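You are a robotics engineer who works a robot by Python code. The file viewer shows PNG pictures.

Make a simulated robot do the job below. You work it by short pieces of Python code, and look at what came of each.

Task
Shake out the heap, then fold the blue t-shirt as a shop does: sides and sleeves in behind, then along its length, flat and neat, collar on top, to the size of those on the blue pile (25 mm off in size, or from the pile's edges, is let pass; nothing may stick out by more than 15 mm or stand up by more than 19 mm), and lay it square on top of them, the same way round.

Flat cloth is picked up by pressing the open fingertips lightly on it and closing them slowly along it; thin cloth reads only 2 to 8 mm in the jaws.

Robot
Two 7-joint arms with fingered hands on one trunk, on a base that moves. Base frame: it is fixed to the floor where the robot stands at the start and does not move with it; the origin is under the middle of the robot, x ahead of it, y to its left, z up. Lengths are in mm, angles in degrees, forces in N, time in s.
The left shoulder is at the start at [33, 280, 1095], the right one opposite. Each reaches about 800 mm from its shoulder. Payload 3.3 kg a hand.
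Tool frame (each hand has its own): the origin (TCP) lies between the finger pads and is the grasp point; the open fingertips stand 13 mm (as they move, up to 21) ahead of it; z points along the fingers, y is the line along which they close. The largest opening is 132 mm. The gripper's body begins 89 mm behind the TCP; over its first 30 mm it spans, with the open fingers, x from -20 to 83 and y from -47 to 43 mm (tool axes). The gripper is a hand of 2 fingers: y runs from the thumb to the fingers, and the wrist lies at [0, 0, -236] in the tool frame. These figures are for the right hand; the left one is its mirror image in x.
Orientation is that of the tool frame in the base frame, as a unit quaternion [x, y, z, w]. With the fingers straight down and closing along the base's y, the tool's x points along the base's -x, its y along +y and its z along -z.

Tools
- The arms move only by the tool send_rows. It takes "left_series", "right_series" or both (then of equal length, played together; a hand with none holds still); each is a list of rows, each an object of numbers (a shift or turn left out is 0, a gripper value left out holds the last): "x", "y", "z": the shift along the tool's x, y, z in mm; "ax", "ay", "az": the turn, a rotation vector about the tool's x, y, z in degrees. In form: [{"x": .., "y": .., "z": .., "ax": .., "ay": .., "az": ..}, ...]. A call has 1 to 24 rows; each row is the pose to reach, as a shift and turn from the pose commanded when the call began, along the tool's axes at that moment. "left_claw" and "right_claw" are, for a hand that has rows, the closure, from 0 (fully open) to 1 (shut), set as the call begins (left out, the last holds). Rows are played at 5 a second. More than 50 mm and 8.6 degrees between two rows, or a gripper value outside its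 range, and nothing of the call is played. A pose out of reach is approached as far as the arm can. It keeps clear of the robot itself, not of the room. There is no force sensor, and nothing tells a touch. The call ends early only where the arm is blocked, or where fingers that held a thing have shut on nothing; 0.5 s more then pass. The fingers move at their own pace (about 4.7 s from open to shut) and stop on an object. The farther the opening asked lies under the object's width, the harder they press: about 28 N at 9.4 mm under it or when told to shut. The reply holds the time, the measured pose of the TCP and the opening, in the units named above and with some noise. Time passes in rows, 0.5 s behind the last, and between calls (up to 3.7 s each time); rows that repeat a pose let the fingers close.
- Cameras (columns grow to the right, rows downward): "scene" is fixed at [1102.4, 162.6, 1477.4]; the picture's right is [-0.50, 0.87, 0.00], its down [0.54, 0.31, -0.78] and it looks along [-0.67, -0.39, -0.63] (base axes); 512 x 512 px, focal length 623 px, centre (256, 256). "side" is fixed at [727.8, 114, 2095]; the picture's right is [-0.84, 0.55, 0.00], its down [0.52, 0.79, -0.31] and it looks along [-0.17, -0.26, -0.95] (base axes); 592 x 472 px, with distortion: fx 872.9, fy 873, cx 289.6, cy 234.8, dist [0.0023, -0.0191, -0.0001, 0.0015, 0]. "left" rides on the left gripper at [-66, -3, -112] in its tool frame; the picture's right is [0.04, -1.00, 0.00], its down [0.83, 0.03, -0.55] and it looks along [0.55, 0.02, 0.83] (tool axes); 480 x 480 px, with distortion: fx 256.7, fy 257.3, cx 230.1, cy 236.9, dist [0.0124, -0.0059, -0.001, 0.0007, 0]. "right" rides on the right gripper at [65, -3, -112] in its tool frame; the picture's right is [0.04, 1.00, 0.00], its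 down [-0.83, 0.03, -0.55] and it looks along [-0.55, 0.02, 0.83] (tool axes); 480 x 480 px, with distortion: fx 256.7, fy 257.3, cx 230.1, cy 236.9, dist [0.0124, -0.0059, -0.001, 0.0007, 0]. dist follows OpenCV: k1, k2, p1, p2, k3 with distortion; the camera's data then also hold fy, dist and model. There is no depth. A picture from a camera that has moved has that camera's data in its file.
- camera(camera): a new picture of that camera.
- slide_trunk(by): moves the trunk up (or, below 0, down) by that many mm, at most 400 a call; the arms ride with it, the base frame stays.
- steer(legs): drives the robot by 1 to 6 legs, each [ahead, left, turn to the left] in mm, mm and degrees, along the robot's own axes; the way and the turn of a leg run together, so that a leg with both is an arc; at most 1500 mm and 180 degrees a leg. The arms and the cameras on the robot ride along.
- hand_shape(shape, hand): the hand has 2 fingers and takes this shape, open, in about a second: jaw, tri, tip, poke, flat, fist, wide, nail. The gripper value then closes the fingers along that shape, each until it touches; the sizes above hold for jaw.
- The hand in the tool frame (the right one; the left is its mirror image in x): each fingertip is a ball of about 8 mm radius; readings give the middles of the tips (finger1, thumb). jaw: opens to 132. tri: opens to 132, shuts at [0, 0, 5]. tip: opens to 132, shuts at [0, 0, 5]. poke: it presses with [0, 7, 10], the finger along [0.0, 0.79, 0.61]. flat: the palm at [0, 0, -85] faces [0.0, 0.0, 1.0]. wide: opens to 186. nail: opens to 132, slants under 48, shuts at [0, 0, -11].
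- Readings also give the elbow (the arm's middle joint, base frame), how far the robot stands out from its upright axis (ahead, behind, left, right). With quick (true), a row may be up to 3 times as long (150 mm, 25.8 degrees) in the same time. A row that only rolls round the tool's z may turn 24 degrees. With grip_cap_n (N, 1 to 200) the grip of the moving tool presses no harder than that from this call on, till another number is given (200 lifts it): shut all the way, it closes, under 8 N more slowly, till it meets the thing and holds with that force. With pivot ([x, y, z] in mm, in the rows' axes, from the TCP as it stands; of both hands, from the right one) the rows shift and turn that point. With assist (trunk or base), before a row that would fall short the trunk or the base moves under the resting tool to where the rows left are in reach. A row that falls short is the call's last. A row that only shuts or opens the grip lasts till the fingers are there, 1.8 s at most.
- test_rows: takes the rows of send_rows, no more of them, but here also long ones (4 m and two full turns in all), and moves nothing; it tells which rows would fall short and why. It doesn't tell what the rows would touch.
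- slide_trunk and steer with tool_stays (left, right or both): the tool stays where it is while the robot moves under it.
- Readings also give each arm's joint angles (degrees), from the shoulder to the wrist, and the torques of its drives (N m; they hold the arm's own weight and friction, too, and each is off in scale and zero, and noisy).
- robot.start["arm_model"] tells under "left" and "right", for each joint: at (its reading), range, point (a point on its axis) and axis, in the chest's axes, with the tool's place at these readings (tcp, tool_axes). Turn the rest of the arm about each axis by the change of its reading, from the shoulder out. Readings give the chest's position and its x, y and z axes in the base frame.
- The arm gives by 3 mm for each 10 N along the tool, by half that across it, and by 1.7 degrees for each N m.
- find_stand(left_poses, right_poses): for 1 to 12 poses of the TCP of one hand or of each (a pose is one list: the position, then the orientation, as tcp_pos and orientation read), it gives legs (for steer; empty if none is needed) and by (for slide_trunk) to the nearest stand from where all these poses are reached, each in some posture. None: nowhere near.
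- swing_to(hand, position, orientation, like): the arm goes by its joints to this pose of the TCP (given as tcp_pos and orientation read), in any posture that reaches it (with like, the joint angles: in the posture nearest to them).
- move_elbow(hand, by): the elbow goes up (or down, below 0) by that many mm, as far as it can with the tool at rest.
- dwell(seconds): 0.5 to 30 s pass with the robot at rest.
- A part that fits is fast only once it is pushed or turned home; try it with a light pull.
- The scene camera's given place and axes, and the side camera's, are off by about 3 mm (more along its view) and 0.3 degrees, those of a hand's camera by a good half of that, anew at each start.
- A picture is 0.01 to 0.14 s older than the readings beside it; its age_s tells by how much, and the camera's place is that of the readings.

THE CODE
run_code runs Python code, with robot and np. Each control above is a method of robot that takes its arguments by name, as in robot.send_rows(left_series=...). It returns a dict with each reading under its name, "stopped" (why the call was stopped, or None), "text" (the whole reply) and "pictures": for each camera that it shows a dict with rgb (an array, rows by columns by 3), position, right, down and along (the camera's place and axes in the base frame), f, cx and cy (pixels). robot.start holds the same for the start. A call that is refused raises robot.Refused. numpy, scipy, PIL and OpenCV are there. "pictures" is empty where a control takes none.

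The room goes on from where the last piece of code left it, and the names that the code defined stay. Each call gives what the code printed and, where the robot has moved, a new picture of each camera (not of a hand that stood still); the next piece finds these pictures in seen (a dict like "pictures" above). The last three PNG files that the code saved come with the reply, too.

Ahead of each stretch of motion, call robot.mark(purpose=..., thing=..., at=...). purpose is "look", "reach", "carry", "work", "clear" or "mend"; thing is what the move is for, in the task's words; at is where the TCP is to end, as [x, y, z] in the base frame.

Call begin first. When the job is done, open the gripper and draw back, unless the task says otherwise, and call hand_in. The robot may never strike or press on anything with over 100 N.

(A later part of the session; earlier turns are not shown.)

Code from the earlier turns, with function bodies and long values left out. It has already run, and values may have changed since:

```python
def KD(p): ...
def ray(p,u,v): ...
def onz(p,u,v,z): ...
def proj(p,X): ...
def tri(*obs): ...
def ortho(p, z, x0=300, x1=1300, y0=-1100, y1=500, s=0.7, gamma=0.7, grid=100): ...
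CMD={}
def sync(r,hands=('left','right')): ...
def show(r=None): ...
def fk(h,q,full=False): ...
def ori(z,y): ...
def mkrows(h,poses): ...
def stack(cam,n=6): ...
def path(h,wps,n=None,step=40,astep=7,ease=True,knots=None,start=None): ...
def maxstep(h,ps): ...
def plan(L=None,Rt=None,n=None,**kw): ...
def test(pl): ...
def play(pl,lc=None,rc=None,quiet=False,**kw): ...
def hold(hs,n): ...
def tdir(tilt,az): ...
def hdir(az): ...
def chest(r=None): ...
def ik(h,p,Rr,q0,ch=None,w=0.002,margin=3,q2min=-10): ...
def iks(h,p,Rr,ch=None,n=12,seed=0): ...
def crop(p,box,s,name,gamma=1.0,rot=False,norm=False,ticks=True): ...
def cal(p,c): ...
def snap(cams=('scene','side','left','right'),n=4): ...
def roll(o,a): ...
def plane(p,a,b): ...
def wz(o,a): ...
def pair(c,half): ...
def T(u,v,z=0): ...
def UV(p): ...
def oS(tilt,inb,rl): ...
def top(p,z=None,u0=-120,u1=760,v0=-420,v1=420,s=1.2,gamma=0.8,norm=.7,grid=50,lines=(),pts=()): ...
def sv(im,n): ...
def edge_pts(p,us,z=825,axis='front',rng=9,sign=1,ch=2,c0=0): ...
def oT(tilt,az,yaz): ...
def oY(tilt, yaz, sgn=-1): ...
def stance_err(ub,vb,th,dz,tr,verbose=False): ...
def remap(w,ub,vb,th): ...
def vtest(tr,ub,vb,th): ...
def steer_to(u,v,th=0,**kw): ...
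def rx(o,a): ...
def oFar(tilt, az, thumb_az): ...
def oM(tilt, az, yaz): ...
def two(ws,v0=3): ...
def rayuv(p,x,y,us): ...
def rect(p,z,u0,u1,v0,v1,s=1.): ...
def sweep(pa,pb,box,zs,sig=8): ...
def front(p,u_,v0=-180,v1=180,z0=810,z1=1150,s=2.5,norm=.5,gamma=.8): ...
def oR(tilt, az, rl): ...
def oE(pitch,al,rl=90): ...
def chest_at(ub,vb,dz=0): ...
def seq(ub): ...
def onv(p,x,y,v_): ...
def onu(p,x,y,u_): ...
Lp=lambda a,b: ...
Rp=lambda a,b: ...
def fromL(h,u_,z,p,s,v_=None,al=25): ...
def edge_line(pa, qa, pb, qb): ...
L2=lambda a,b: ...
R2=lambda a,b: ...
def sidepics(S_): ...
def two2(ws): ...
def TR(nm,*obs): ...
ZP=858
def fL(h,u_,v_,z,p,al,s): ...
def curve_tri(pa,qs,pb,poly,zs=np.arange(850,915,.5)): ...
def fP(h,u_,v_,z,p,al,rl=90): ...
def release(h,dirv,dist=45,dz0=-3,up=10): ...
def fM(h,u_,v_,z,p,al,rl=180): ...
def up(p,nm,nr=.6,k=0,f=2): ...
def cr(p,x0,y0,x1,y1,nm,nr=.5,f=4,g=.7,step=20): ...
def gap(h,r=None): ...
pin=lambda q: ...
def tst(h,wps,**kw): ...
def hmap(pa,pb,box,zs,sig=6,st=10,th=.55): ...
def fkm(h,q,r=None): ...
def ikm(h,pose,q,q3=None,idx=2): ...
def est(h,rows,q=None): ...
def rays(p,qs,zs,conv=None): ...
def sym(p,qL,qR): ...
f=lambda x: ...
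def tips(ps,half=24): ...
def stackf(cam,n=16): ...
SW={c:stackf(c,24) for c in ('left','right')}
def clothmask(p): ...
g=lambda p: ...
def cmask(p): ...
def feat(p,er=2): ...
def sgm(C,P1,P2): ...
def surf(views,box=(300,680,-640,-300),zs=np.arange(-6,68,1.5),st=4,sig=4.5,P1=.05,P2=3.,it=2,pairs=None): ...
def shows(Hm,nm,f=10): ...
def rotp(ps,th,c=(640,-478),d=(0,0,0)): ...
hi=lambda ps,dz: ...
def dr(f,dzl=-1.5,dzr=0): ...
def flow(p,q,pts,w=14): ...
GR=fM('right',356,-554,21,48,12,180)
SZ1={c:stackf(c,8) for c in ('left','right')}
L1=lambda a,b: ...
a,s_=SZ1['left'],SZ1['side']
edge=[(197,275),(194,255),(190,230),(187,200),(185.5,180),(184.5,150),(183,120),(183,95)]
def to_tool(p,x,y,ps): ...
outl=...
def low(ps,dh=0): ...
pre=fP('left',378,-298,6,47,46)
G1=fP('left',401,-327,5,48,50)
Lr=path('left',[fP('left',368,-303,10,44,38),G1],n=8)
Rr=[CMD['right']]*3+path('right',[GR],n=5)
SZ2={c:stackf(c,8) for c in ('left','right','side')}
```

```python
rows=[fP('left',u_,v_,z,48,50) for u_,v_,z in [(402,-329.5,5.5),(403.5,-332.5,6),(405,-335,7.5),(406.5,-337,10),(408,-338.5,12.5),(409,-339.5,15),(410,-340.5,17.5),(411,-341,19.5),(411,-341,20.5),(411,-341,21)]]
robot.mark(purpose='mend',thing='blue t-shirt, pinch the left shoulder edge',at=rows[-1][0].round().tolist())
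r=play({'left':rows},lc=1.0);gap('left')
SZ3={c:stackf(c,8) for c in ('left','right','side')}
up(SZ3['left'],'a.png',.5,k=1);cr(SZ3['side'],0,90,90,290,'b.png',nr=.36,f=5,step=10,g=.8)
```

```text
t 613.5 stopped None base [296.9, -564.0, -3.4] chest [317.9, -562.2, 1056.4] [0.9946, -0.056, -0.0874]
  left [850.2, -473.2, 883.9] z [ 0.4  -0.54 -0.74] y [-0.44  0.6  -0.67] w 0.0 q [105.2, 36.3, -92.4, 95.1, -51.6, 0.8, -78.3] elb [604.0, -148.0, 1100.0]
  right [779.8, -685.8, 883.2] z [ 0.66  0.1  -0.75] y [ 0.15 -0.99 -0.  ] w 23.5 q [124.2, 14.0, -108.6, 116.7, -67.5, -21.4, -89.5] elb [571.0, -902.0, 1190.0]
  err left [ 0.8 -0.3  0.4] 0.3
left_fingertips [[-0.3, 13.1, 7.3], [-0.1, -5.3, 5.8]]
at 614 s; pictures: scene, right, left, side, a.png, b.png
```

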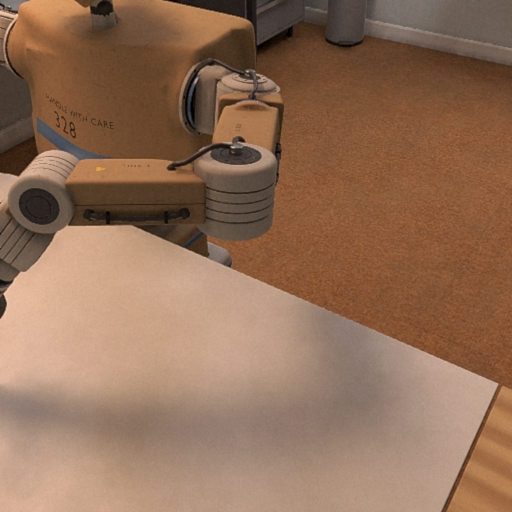

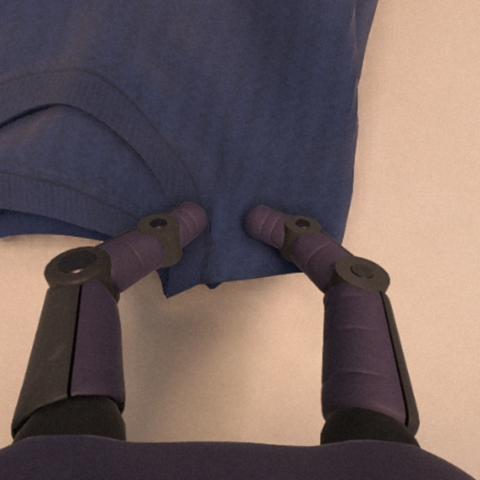

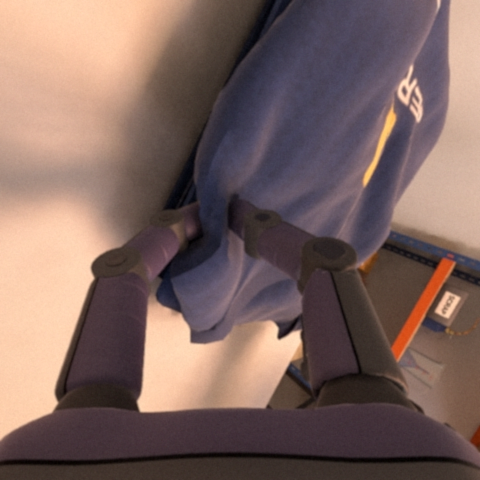

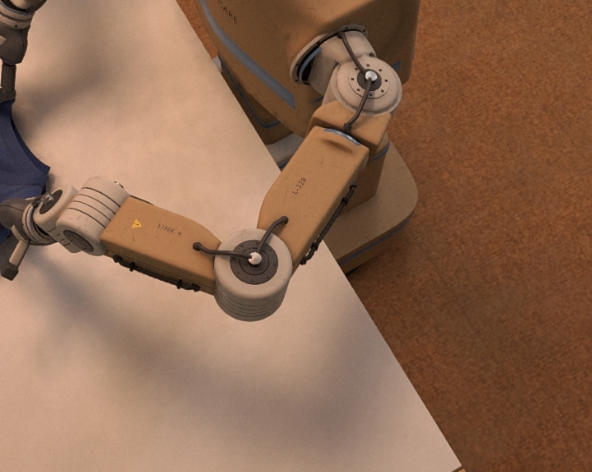

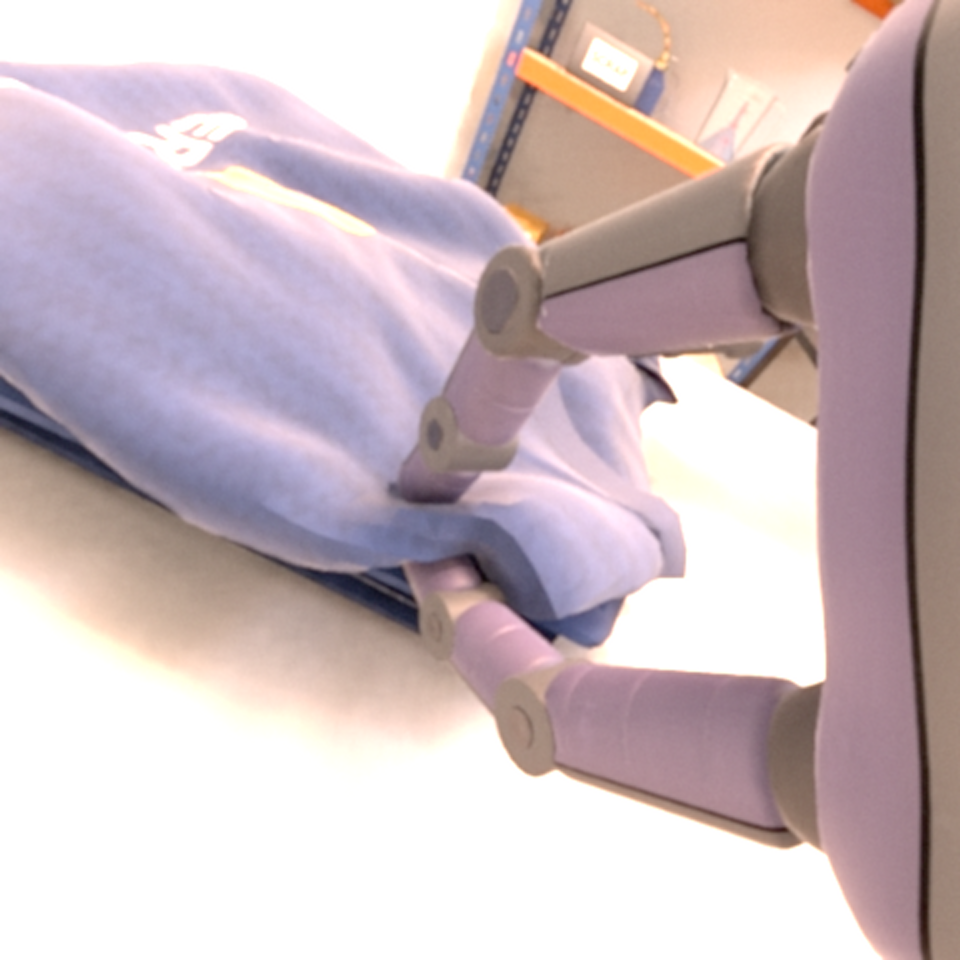

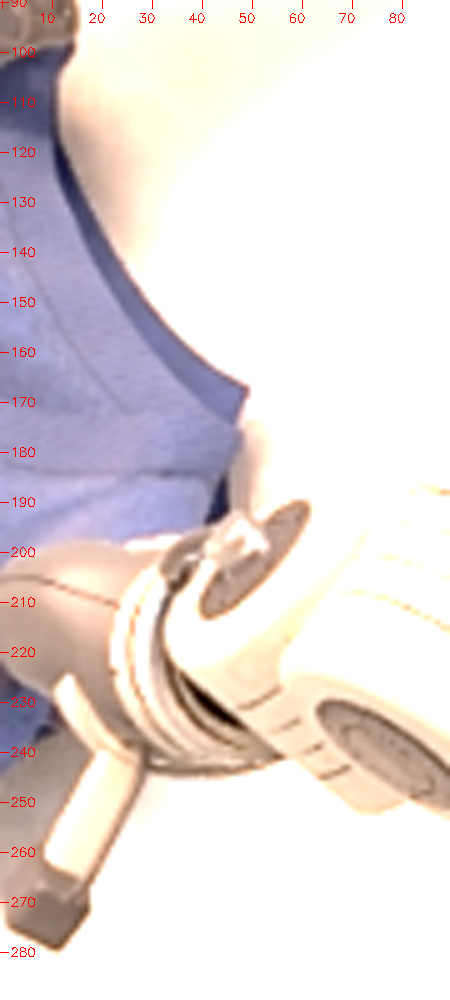

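```python
gap('right');print(r['text'][:900])
cr(SZ3['right'],130,150,350,320,'a.png',nr=.38,f=5,step=10,g=.8)
cr(SZ2['right'],130,150,350,320,'b.png',nr=.38,f=5,step=10,g=.8)
```

```text
right_fingertips [[-0.2, 17.5, 3.8], [-0.8, -19.5, 4.0]]
t: 613.5
left_tcp_pos: [850.2, -473.2, 883.9]
left_orientation: [-0.293, 0.887, -0.339, 0.113]
left_grip_width: 0.0
left_shape: jaw
left_fingertips: [[-0.3, 13.1, 7.3], [-0.1, -5.3, 5.8]]
left_joint angles: [105.2, 36.3, -92.4, 95.1, -51.6, 0.8, -78.3]
left_joint torques: [14.4, -0.72, 6.39, -0.89, 0.91, -0.17, 0.02]
left_elbow: [604.0, -148.0, 1100.0]
right_tcp_pos: [779.8, -685.8, 883.2]
right_orientation: [0.932, 0.07, 0.355, -0.027]
right_grip_width: 23.5
right_shape: jaw
right_fingertips: [[-0.2, 17.5, 3.8], [-0.8, -19.5, 4.0]]
right_joint angles: [124.2, 14.0, -108.6, 116.7, -67.5, -21.4, -89.5]
right_joint torques: [12.49, 0.27, 4.82, -1.78, -0.04, -0.59, 0.19]
right_elbow: [571.0, -902.0, 1190.0]
left joints allow a turn about the tool's z of: [110.0, -260.0]
trunk travel left (down, up): [-339.0, 422.0]
robot x, y, heading: [296.9, -564.0, -3.4]
stands out: [570.0, 290.0, 490.0,
at 614 s; pictures: a.png, b.png
```

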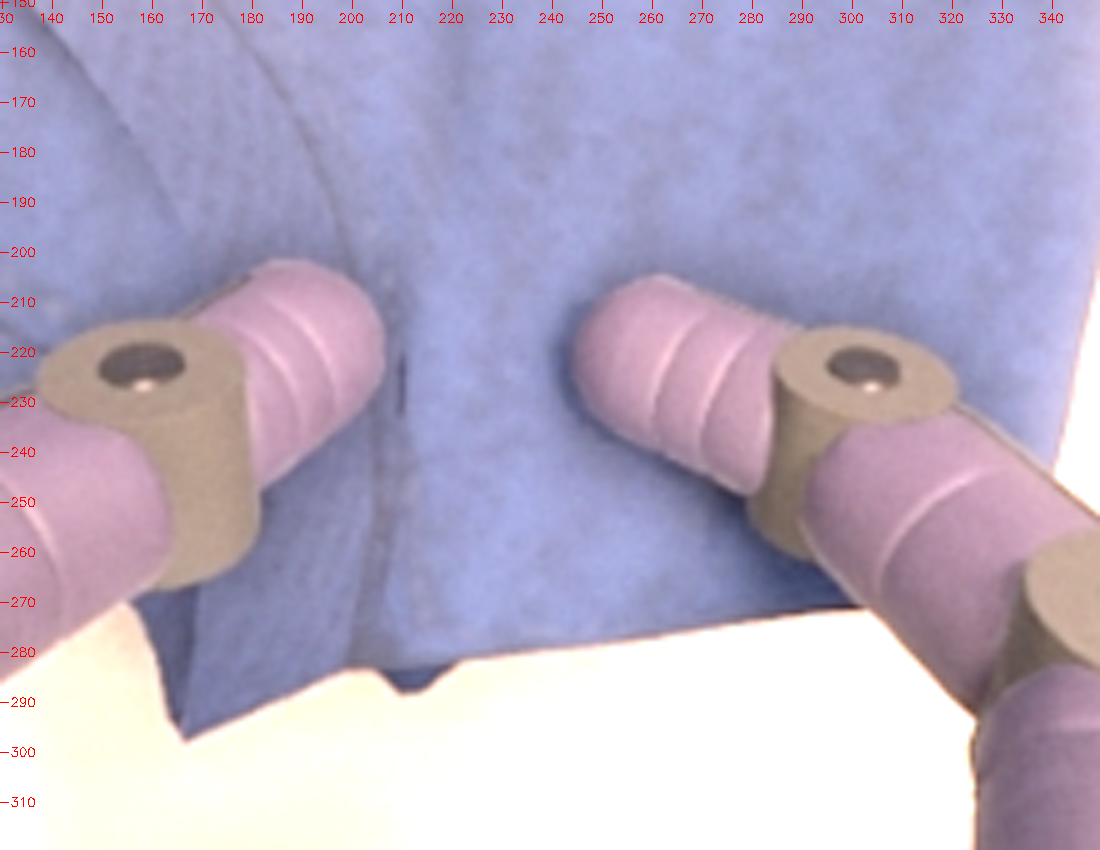

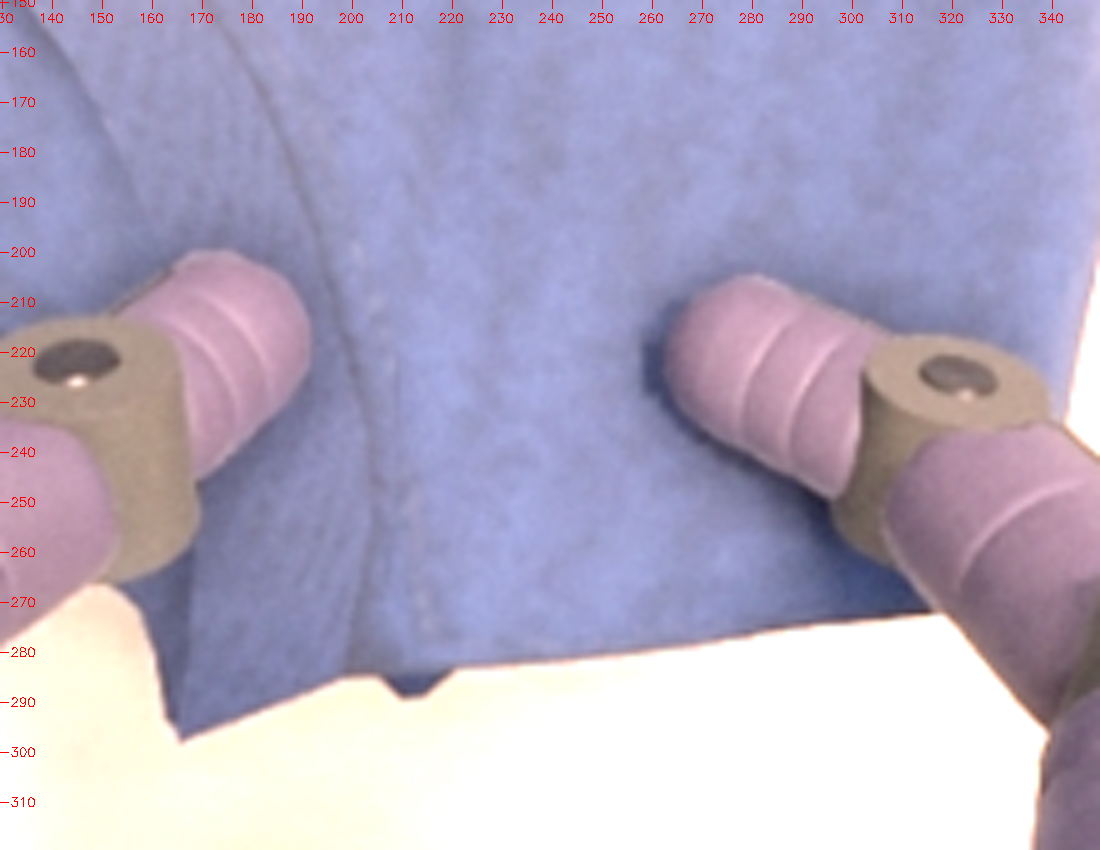

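```python
fs=[0,0.04,.14,.28,.44,.6,.76,.9,.97,1]
zl=[24,27,29,30,30,30,30,29,28,28];zr=[17.5,15,14.5,14.5,14.5,14.5,14.5,14.5,14.5,14.5]
Lr=[fP('left',411-6*f,-341-22*f,z,48,50-4*f) for f,z in zip(fs,zl)]
Rr=[fM('right',356+7*f,-554-25*f,z,48,12+4*f) for f,z in zip(fs,zr)]
assert 'every row' in test({'left':Lr,'right':Rr})['text']
robot.mark(purpose='mend',thing='blue t-shirt, square its collar end with the pile',at=Lr[-1][0].round().tolist())
r=play({'left':Lr,'right':Rr});gap('left');gap('right')
SZ4={c:stackf(c,8) for c in ('left','right','side')}
up(SZ4['left'],'a.png',.5,k=1);up(SZ4['right'],'b.png',.42);cr(SZ4['side'],0,90,90,290,'c.png',nr=.36,f=5,step=10,g=.8)
```

```text
TEST 10 rows: every row is in reach
left fingertips at the last pose, as now bent (base frame): [[839.0, -491.0, 877.0], [848.0, -501.0, 890.0]]
right fingertips at the last pose, as now bent (base frame): [[792.0, -728.0, 874.0], [784.0, -693.0, 874.0]]
t 615.9 stopped None base [296.9, -563.9, -3.4] chest [317.7, -562.2, 1056.0] [0.9946, -0.0559, -0.0874]
  left [842.6, -495.8, 890.7] z [ 0.43 -0.51 -0.75] y [-0.48  0.57 -0.67] w 0.0 q [107.3, 32.8, -93.2, 97.7, -52.5, -3.5, -69.5] elb [610.0, -164.0, 1110.0]
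  right [785.7, -709.9, 878.5] z [ 0.65  0.15 -0.75] y [ 0.22 -0.98 -0.01] w 20.9 q [122.6, 22.6, -109.5, 118.6, -62.2, -22.7, -101.2] elb [563.0, -944.0, 1177.0]
  err left [ 0.8 -1.1  0.2] 0.3
  err right [0.  1.5 2.3] 0.5
left_fingertips [[-0.3, 13.1, 7.3], [-0.1, -5.3, 5.8]]
right_fingertips [[0.6, 16.0, 4.1], [-0.3, -20.1, 4.8]]
at 616 s; pictures: scene, right, left, side, a.png, b.png, c.png
```

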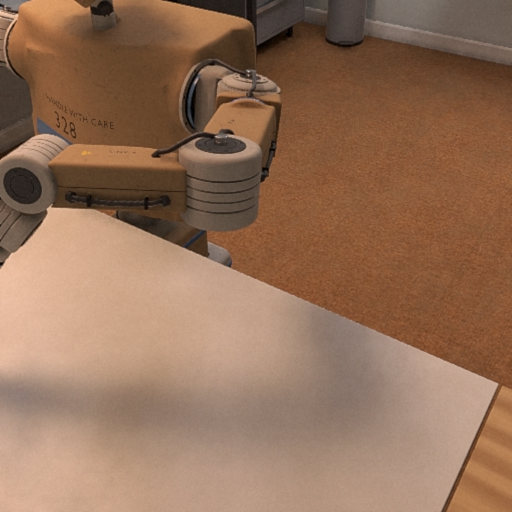

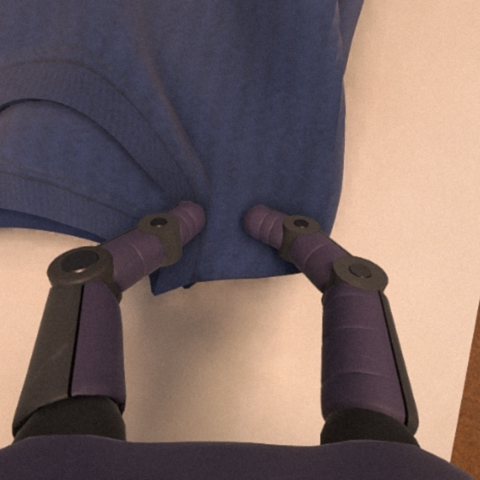

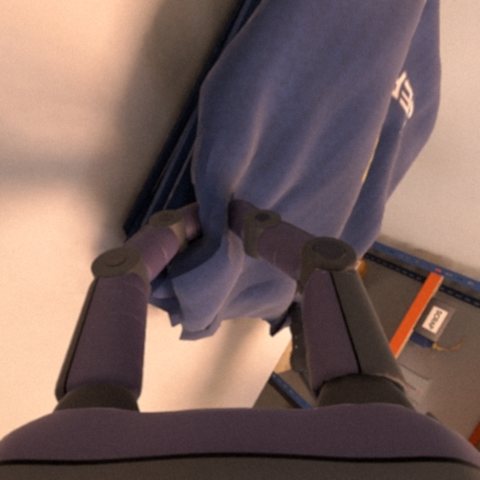

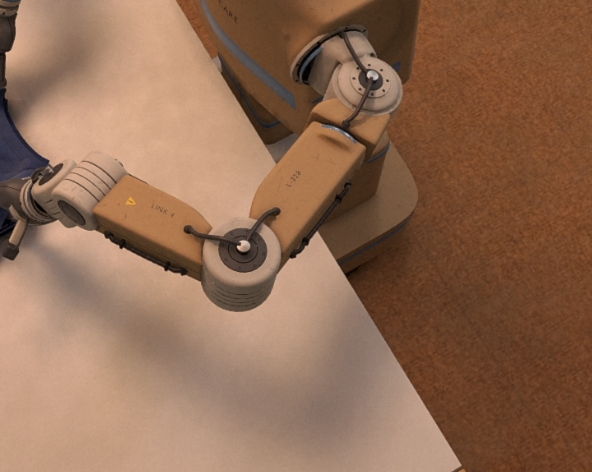

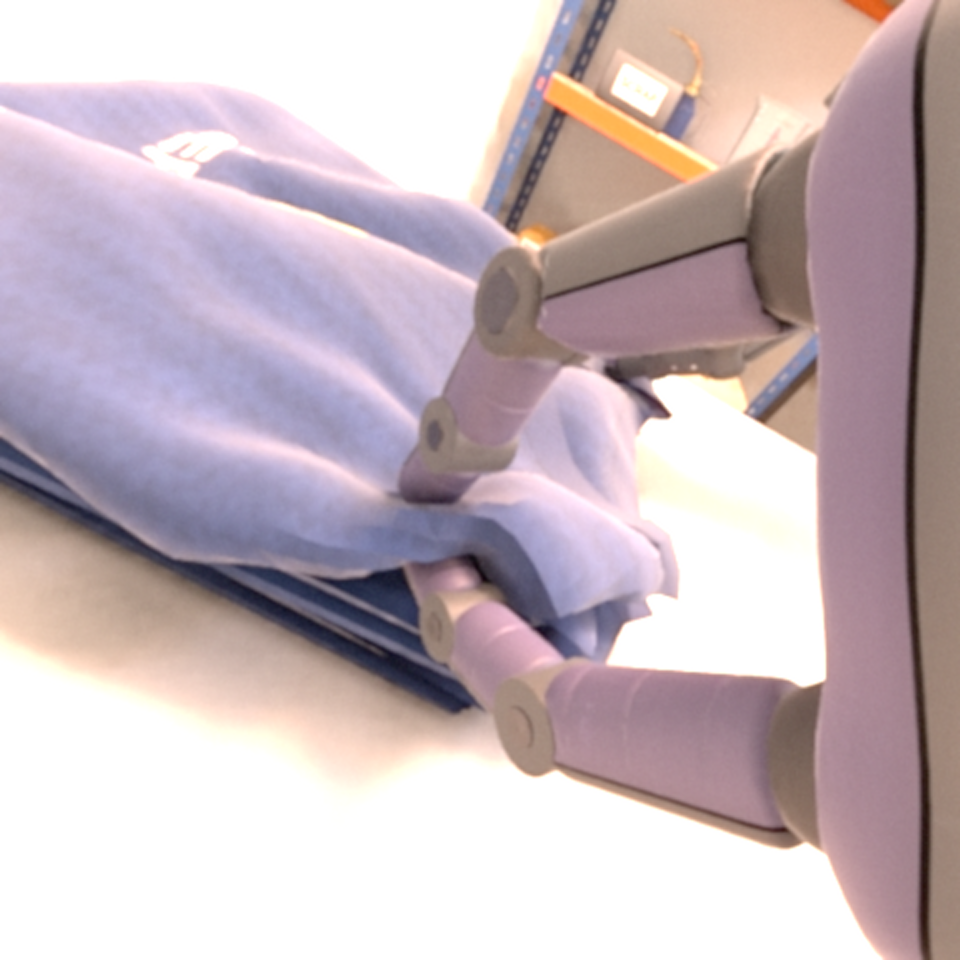

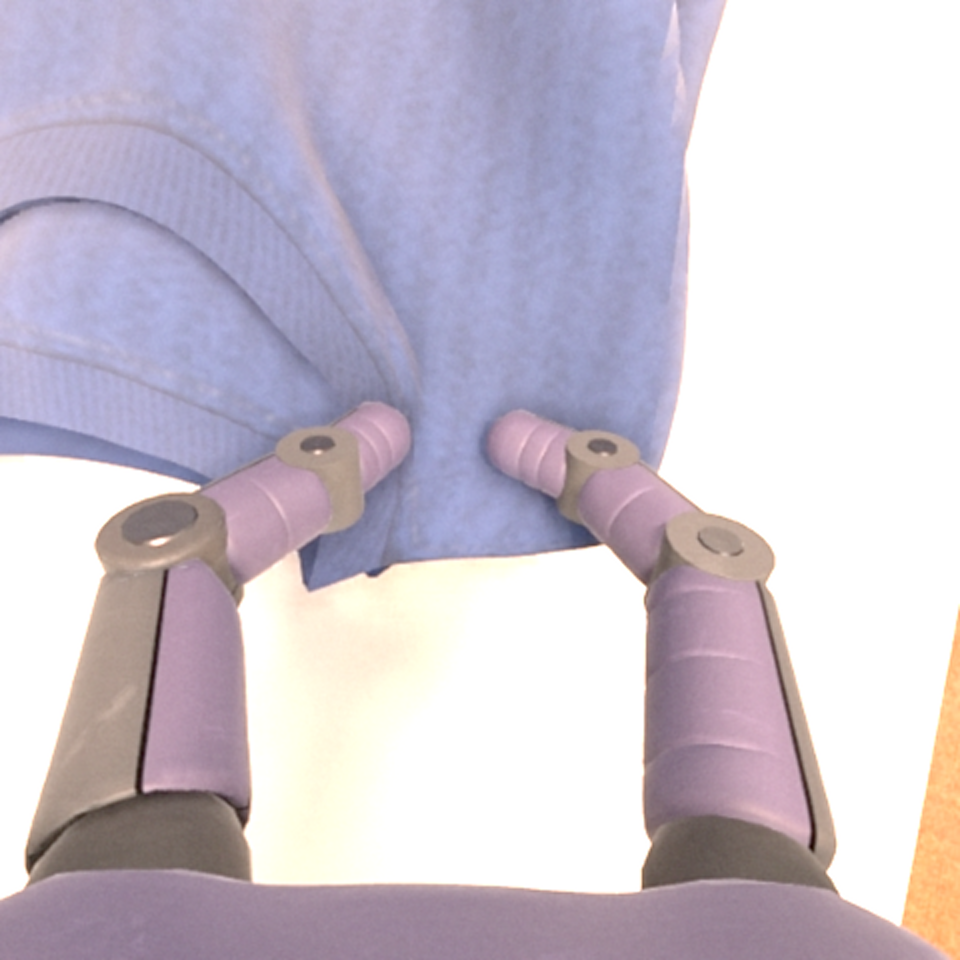

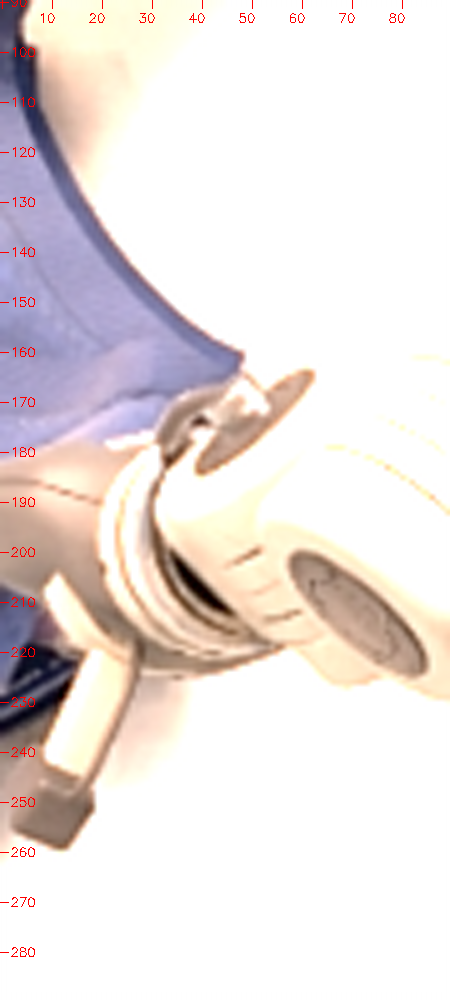

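```python
rays(SZ3['side'],[('pile tip L before',(49.5,167))],[-18])
rays(SZ4['side'],[('pile tip L after',(48.3,161))],[-18])
rays(SZ3['right'],[('pile tip R before',(212,289.5)),('tip R before',(167,298))],[-18,0,10])
rays(SZ4['right'],[('pile tip R after',(187,289)),('tip R after',(154.5,295.5)),('edge a',(344,110)),('edge b',(338,200)),('edge c',(331,232)),('edge pile',(360,10))],[-18,0,10,20])
rays(SZ3['right'],[('edge a',(356,110)),('edge b',(350,200)),('edge pile',(374,10))],[-18,0,10,20])
rot=dict(rgb=np.ascontiguousarray(np.rot90(SZ4['left']['rgb'],1)))
cr(rot,0,200,350,370,'a.png',nr=.42,f=3,step=20,g=.6)
sv(top(SZ4['right'],z=ZP+12,u0=280,u1=520,v0=-660,v1=-420,s=4,norm=.45,lines=(-615,)),'b.png')
sv(top(SZ3['right'],z=ZP+12,u0=280,u1=520,v0=-660,v1=-420,s=4,norm=.45,lines=(-615,)),'c.png')
```

```text
pile tip L before [(-18, [314.0, -408.0])]
pile tip L after [(-18, [311.0, -418.0])]
pile tip R before [(-18, [316.0, -552.0]), (0, [317.0, -553.0]), (10, [318.0, -553.0])]
tip R before [(-18, [304.0, -526.0]), (0, [306.0, -529.0]), (10, [308.0, -531.0])]
pile tip R after [(-18, [319.0, -563.0]), (0, [321.0, -566.0]), (10, [322.0, -567.0]), (20, [323.0, -568.0])]
tip R after [(-18, [309.0, -545.0]), (0, [312.0, -550.0]), (10, [313.0, -552.0]), (20, [315.0, -554.0])]
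edge a [(-18, [469.0, -627.0]), (0, [454.0, -622.0]), (10, [446.0, -619.0]), (20, [438.0, -617.0])]
edge b [(-18, [405.0, -640.0]), (0, [397.0, -633.0]), (10, [393.0, -630.0]), (20, [389.0, -626.0])]
edge c [(-18, [382.0, -641.0]), (0, [377.0, -634.0]), (10, [374.0, -631.0]), (20, [372.0, -627.0])]
edge pile [(-18, [550.0, -618.0]), (0, [527.0, -614.0]), (10, [514.0, -612.0]), (20, [501.0, -610.0])]
edge a [(-18, [464.0, -621.0]), (0, [450.0, -614.0]), (10, [441.0, -611.0]), (20, [433.0, -607.0])]
edge b [(-18, [397.0, -629.0]), (0, [390.0, -621.0]), (10, [386.0, -617.0]), (20, [381.0, -613.0])]
edge pile [(-18, [549.0, -620.0]), (0, [526.0, -613.0]), (10, [513.0, -610.0]), (20, [500.0, -606.0])]
at 616 s; pictures: a.png, b.png, c.png
```

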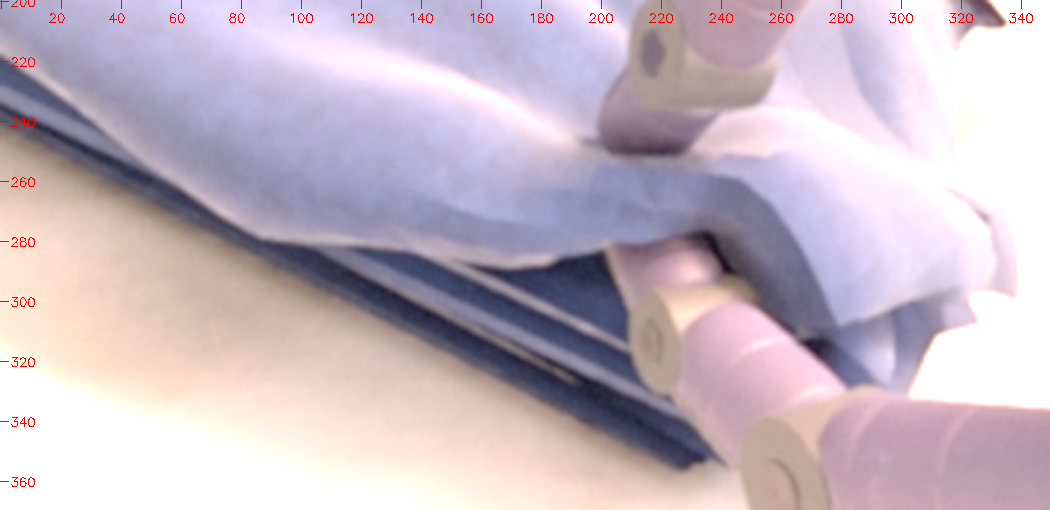

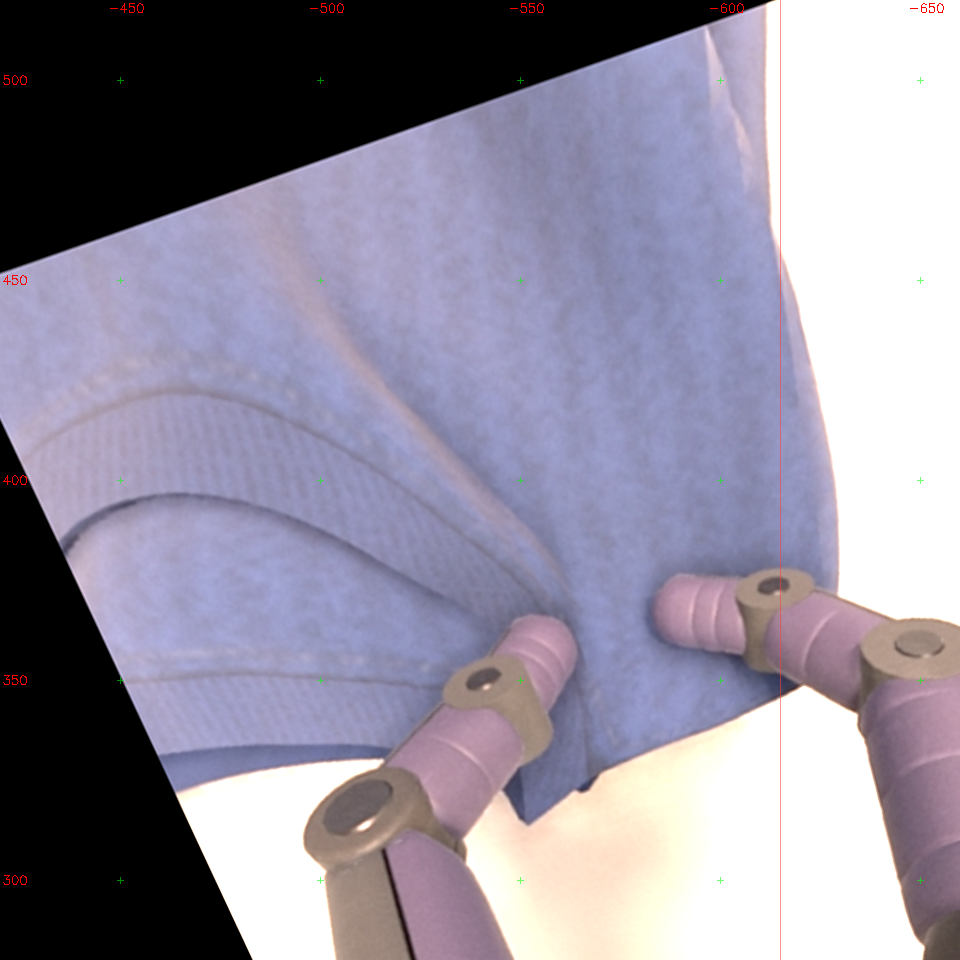

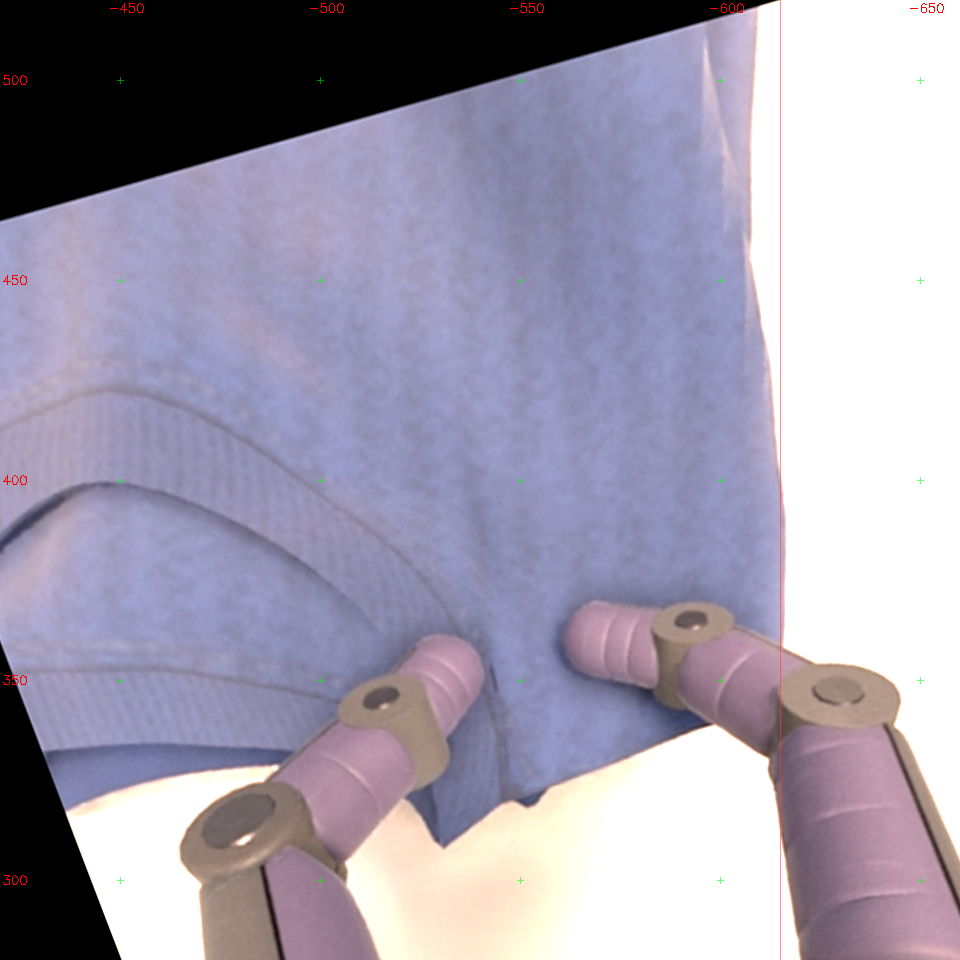

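```python
a=SZ4['left']
print(UV(a['position'])-[0,0,ZP])
rays(a,[('low1',L1(10,248)),('low2',L1(120,301)),('low corner',L1(228,356))],[-37,-33])
rays(a,[('strip lower a',L1(10,236)),('strip lower b',L1(120,289)),('strip lower c',L1(215,334))],[-20,-16,-12])
rays(a,[('strip up a',L1(145,286)),('strip up b',L1(208,315))],[-10,-5,0,5])
rays(a,[('corner',L1(276,309)),('loop',L1(180,289)),('loop2',L1(130,281)),('loop3',L1(88,279)),('loop4',L1(45,252)),('loop5',L1(5,220))],[0,5,10,15,20])
print('before')
a1=SZ1['left']
rays(a1,[('low1',L1(40,124)),('low2',L1(100,176)),('low corner',L1(197,264))],[-37,-33])
rays(a1,[('strip lower a',L1(40,118)),('strip lower b',L1(85,155)),('strip lower c',L1(215,252))],[-20,-16,-12])
rays(a1,[('strip up a',L1(40,105)),('strip up b',L1(75,134)),('strip up c',L1(215,239))],[-10,-5,0,5])
```

```text
[ 400.04733575 -263.70117398  116.6       ]
low1 [(-37, [517.0, -346.0]), (-33, [514.0, -344.0])]
low2 [(-37, [444.0, -350.0]), (-33, [443.0, -347.0])]
low corner [(-37, [367.0, -352.0]), (-33, [368.0, -349.0])]
strip lower a [(-20, [510.0, -343.0]), (-16, [507.0, -341.0]), (-12, [504.0, -338.0])]
strip lower b [(-20, [444.0, -347.0]), (-16, [443.0, -344.0]), (-12, [441.0, -342.0])]
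strip lower c [(-20, [383.0, -350.0]), (-16, [383.0, -348.0]), (-12, [384.0, -345.0])]
strip up a [(-10, [431.0, -350.0]), (-5, [430.0, -346.0]), (0, [429.0, -343.0]), (5, [428.0, -339.0])]
strip up b [(-10, [392.0, -353.0]), (-5, [392.0, -349.0]), (0, [393.0, -346.0]), (5, [393.0, -342.0])]
corner [(0, [357.0, -374.0]), (5, [358.0, -369.0]), (10, [360.0, -364.0]), (15, [362.0, -359.0]), (20, [364.0, -355.0])]
loop [(0, [413.0, -352.0]), (5, [412.0, -348.0]), (10, [412.0, -344.0]), (15, [411.0, -340.0]), (20, [411.0, -337.0])]
loop2 [(0, [437.0, -341.0]), (5, [435.0, -338.0]), (10, [433.0, -334.0]), (15, [432.0, -331.0]), (20, [430.0, -328.0])]
loop3 [(0, [452.0, -331.0]), (5, [450.0, -328.0]), (10, [448.0, -325.0]), (15, [446.0, -322.0]), (20, [443.0, -319.0])]
loop4 [(0, [477.0, -333.0]), (5, [474.0, -330.0]), (10, [470.0, -327.0]), (15, [467.0, -324.0]), (20, [464.0, -321.0])]
loop5 [(0, [504.0, -338.0]), (5, [499.0, -334.0]), (10, [495.0, -331.0]), (15, [490.0, -328.0]), (20, [486.0, -325.0])]
before
low1 [(-37, [666.0, -351.0]), (-33, [653.0, -347.0])]
low2 [(-37, [525.0, -349.0]), (-33, [517.0, -344.0])]
low corner [(-37, [375.0, -343.0]), (-33, [372.0, -339.0])]
strip lower a [(-20, [633.0, -340.0]), (-16, [619.0, -335.0]), (-12, [606.0, -331.0])]
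strip lower b [(-20, [535.0, -339.0]), (-16, [525.0, -335.0]), (-12, [516.0, -330.0])]
strip lower c [(-20, [366.0, -347.0]), (-16, [363.0, -342.0]), (-12, [359.0, -337.0])]
strip up a [(-10, [645.0, -345.0]), (-5, [626.0, -339.0]), (0, [608.0, -332.0]), (5, [589.0, -325.0])]
strip up b [(-10, [561.0, -343.0]), (-5, [546.0, -336.0]), (0, [532.0, -330.0]), (5, [517.0, -323.0])]
strip up c [(-10, [369.0, -346.0]), (-5, [364.0, -339.0]), (0, [360.0, -333.0]), (5, [355.0, -326.0])]
at 616 s; pictures: none, as the robot has not moved
```

```python
Lr=[fP('left',u_,v_,z,48,al) for u_,v_,z,al in [(405,-363,29,46),(405,-363,31,46),(405,-362,33,46),(405,-360,35.5,46),(405,-356,38,46),(406,-349,40,46),(409,-338,41,47),(416,-325,39,48),(428,-313,33,49),(442,-308,27,50),(450,-308,24,50),(453,-309,23,50)]]
cr_=CMD['right']
Rr=[hi(cr_,4),hi(cr_,14)];Rr+=path('right',[fM('right',380,-572,70,48,16),fM('right',455,-515,105,50,14)],start=Rr[-1],n=10)
r=test({'left':Lr,'right':Rr});print(est('left',Lr)[-1],est('right',Rr)[-1])
for q in Lr[4:]: print(tips(q,35),round(low(q,9.5)))
```

```text
TEST 12 rows: every row is in reach
left fingertips at the last pose, as now bent (base frame): [[891.0, -440.0, 872.0], [899.0, -450.0, 885.0]]
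right fingertips at the last pose, as now bent (base frame): [[887.0, -669.0, 964.0], [881.0, -633.0, 964.0]]
([106.0, 34.0, -96.0, 80.0, -49.0, 10.0, -88.0], [149.0, -37.0, 1102.0]) ([127.0, 4.0, -108.0, 76.0, -62.0, 0.0, -119.0], [155.0, -733.0, 1203.0])
[[386.5, -336.8, 15.3], [422.6, -374.2, 62.2]] -1
[[387.5, -329.8, 17.3], [423.6, -367.2, 64.2]] 1
[[390.8, -318.5, 18.3], [426.3, -356.5, 65.2]] 2
[[398.1, -305.2, 16.3], [433.0, -343.8, 63.2]] 0
[[410.5, -292.9, 10.3], [444.6, -332.1, 57.2]] -6
[[424.9, -287.6, 4.3], [458.3, -327.4, 51.2]] -12
[[432.9, -287.6, 1.3], [466.3, -327.4, 48.2]] -15
[[435.9, -288.6, 0.3], [469.3, -328.4, 47.2]] -16
at 616 s; pictures: scene, side
```

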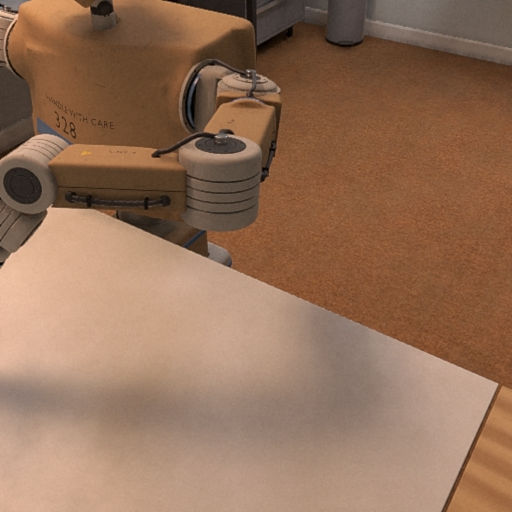

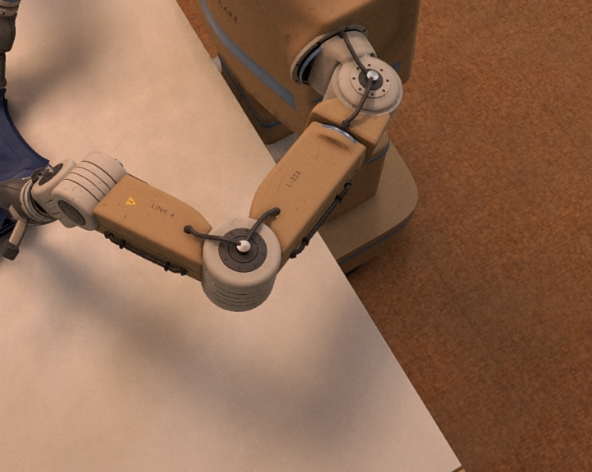

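```python
Lr=[fP('left',u_,v_,z,48,al) for u_,v_,z,al in [(405,-363,28.5,46),(405,-363,30,46),(405,-362,31.5,46),(405,-360,32.5,46),(405,-356,33,46),(406,-349,32,46),(409,-338,31,47),(416,-327,29,48),(428,-317,27,49),(442,-313,25,50),(450,-313,24,50),(453,-314,23,50)]]
assert 'every row' in test({'left':Lr,'right':Rr})['text']
robot.mark(purpose='mend',thing='blue t-shirt, left side edge',at=Lr[-1][0].round().tolist())
r=play({'left':Lr,'right':Rr},lc=0.6,rc=0.55);gap('left');gap('right')
SA1={c:stackf(c,12) for c in ('left','right','side')}
up(SA1['left'],'a.png',.5,k=1);up(SA1['right'],'b.png',.5);cr(SA1['side'],0,90,90,290,'c.png',nr=.36,f=5,step=10,g=.8)
```

```text
TEST 12 rows: every row is in reach
left fingertips at the last pose, as now bent (base frame): [[891.0, -445.0, 872.0], [898.0, -455.0, 885.0]]
right fingertips at the last pose, as now bent (base frame): [[887.0, -669.0, 964.0], [881.0, -633.0, 964.0]]
t 619.5 stopped None base [296.9, -563.9, -3.4] chest [318.4, -561.9, 1056.5] [0.9946, -0.0559, -0.0878]
  left [894.1, -448.8, 886.2] z [ 0.4  -0.54 -0.74] y [-0.44  0.6  -0.67] w 54.2 q [106.1, 34.2, -95.4, 81.2, -49.8, 9.1, -86.9] elb [609.0, -158.0, 1104.0]
  right [881.7, -653.0, 967.5] z [ 0.63  0.12 -0.77] y [ 0.19 -0.98  0.  ] w 58.6 q [127.4, 4.7, -107.7, 76.7, -62.3, 0.2, -118.3] elb [568.0, -855.0, 1206.0]
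  err left [ 1.1 -0.2  0.7] 0.2
  err right [0.1 0.1 0.7] 0.3
left_fingertips [[-0.9, 35.3, 5.4], [-0.6, -35.6, 5.1]]
right_fingertips [[-0.1, 36.9, 6.4], [-0.3, -36.8, 4.8]]
at 620 s; pictures: scene, right, left, side, a.png, b.png, c.png
```

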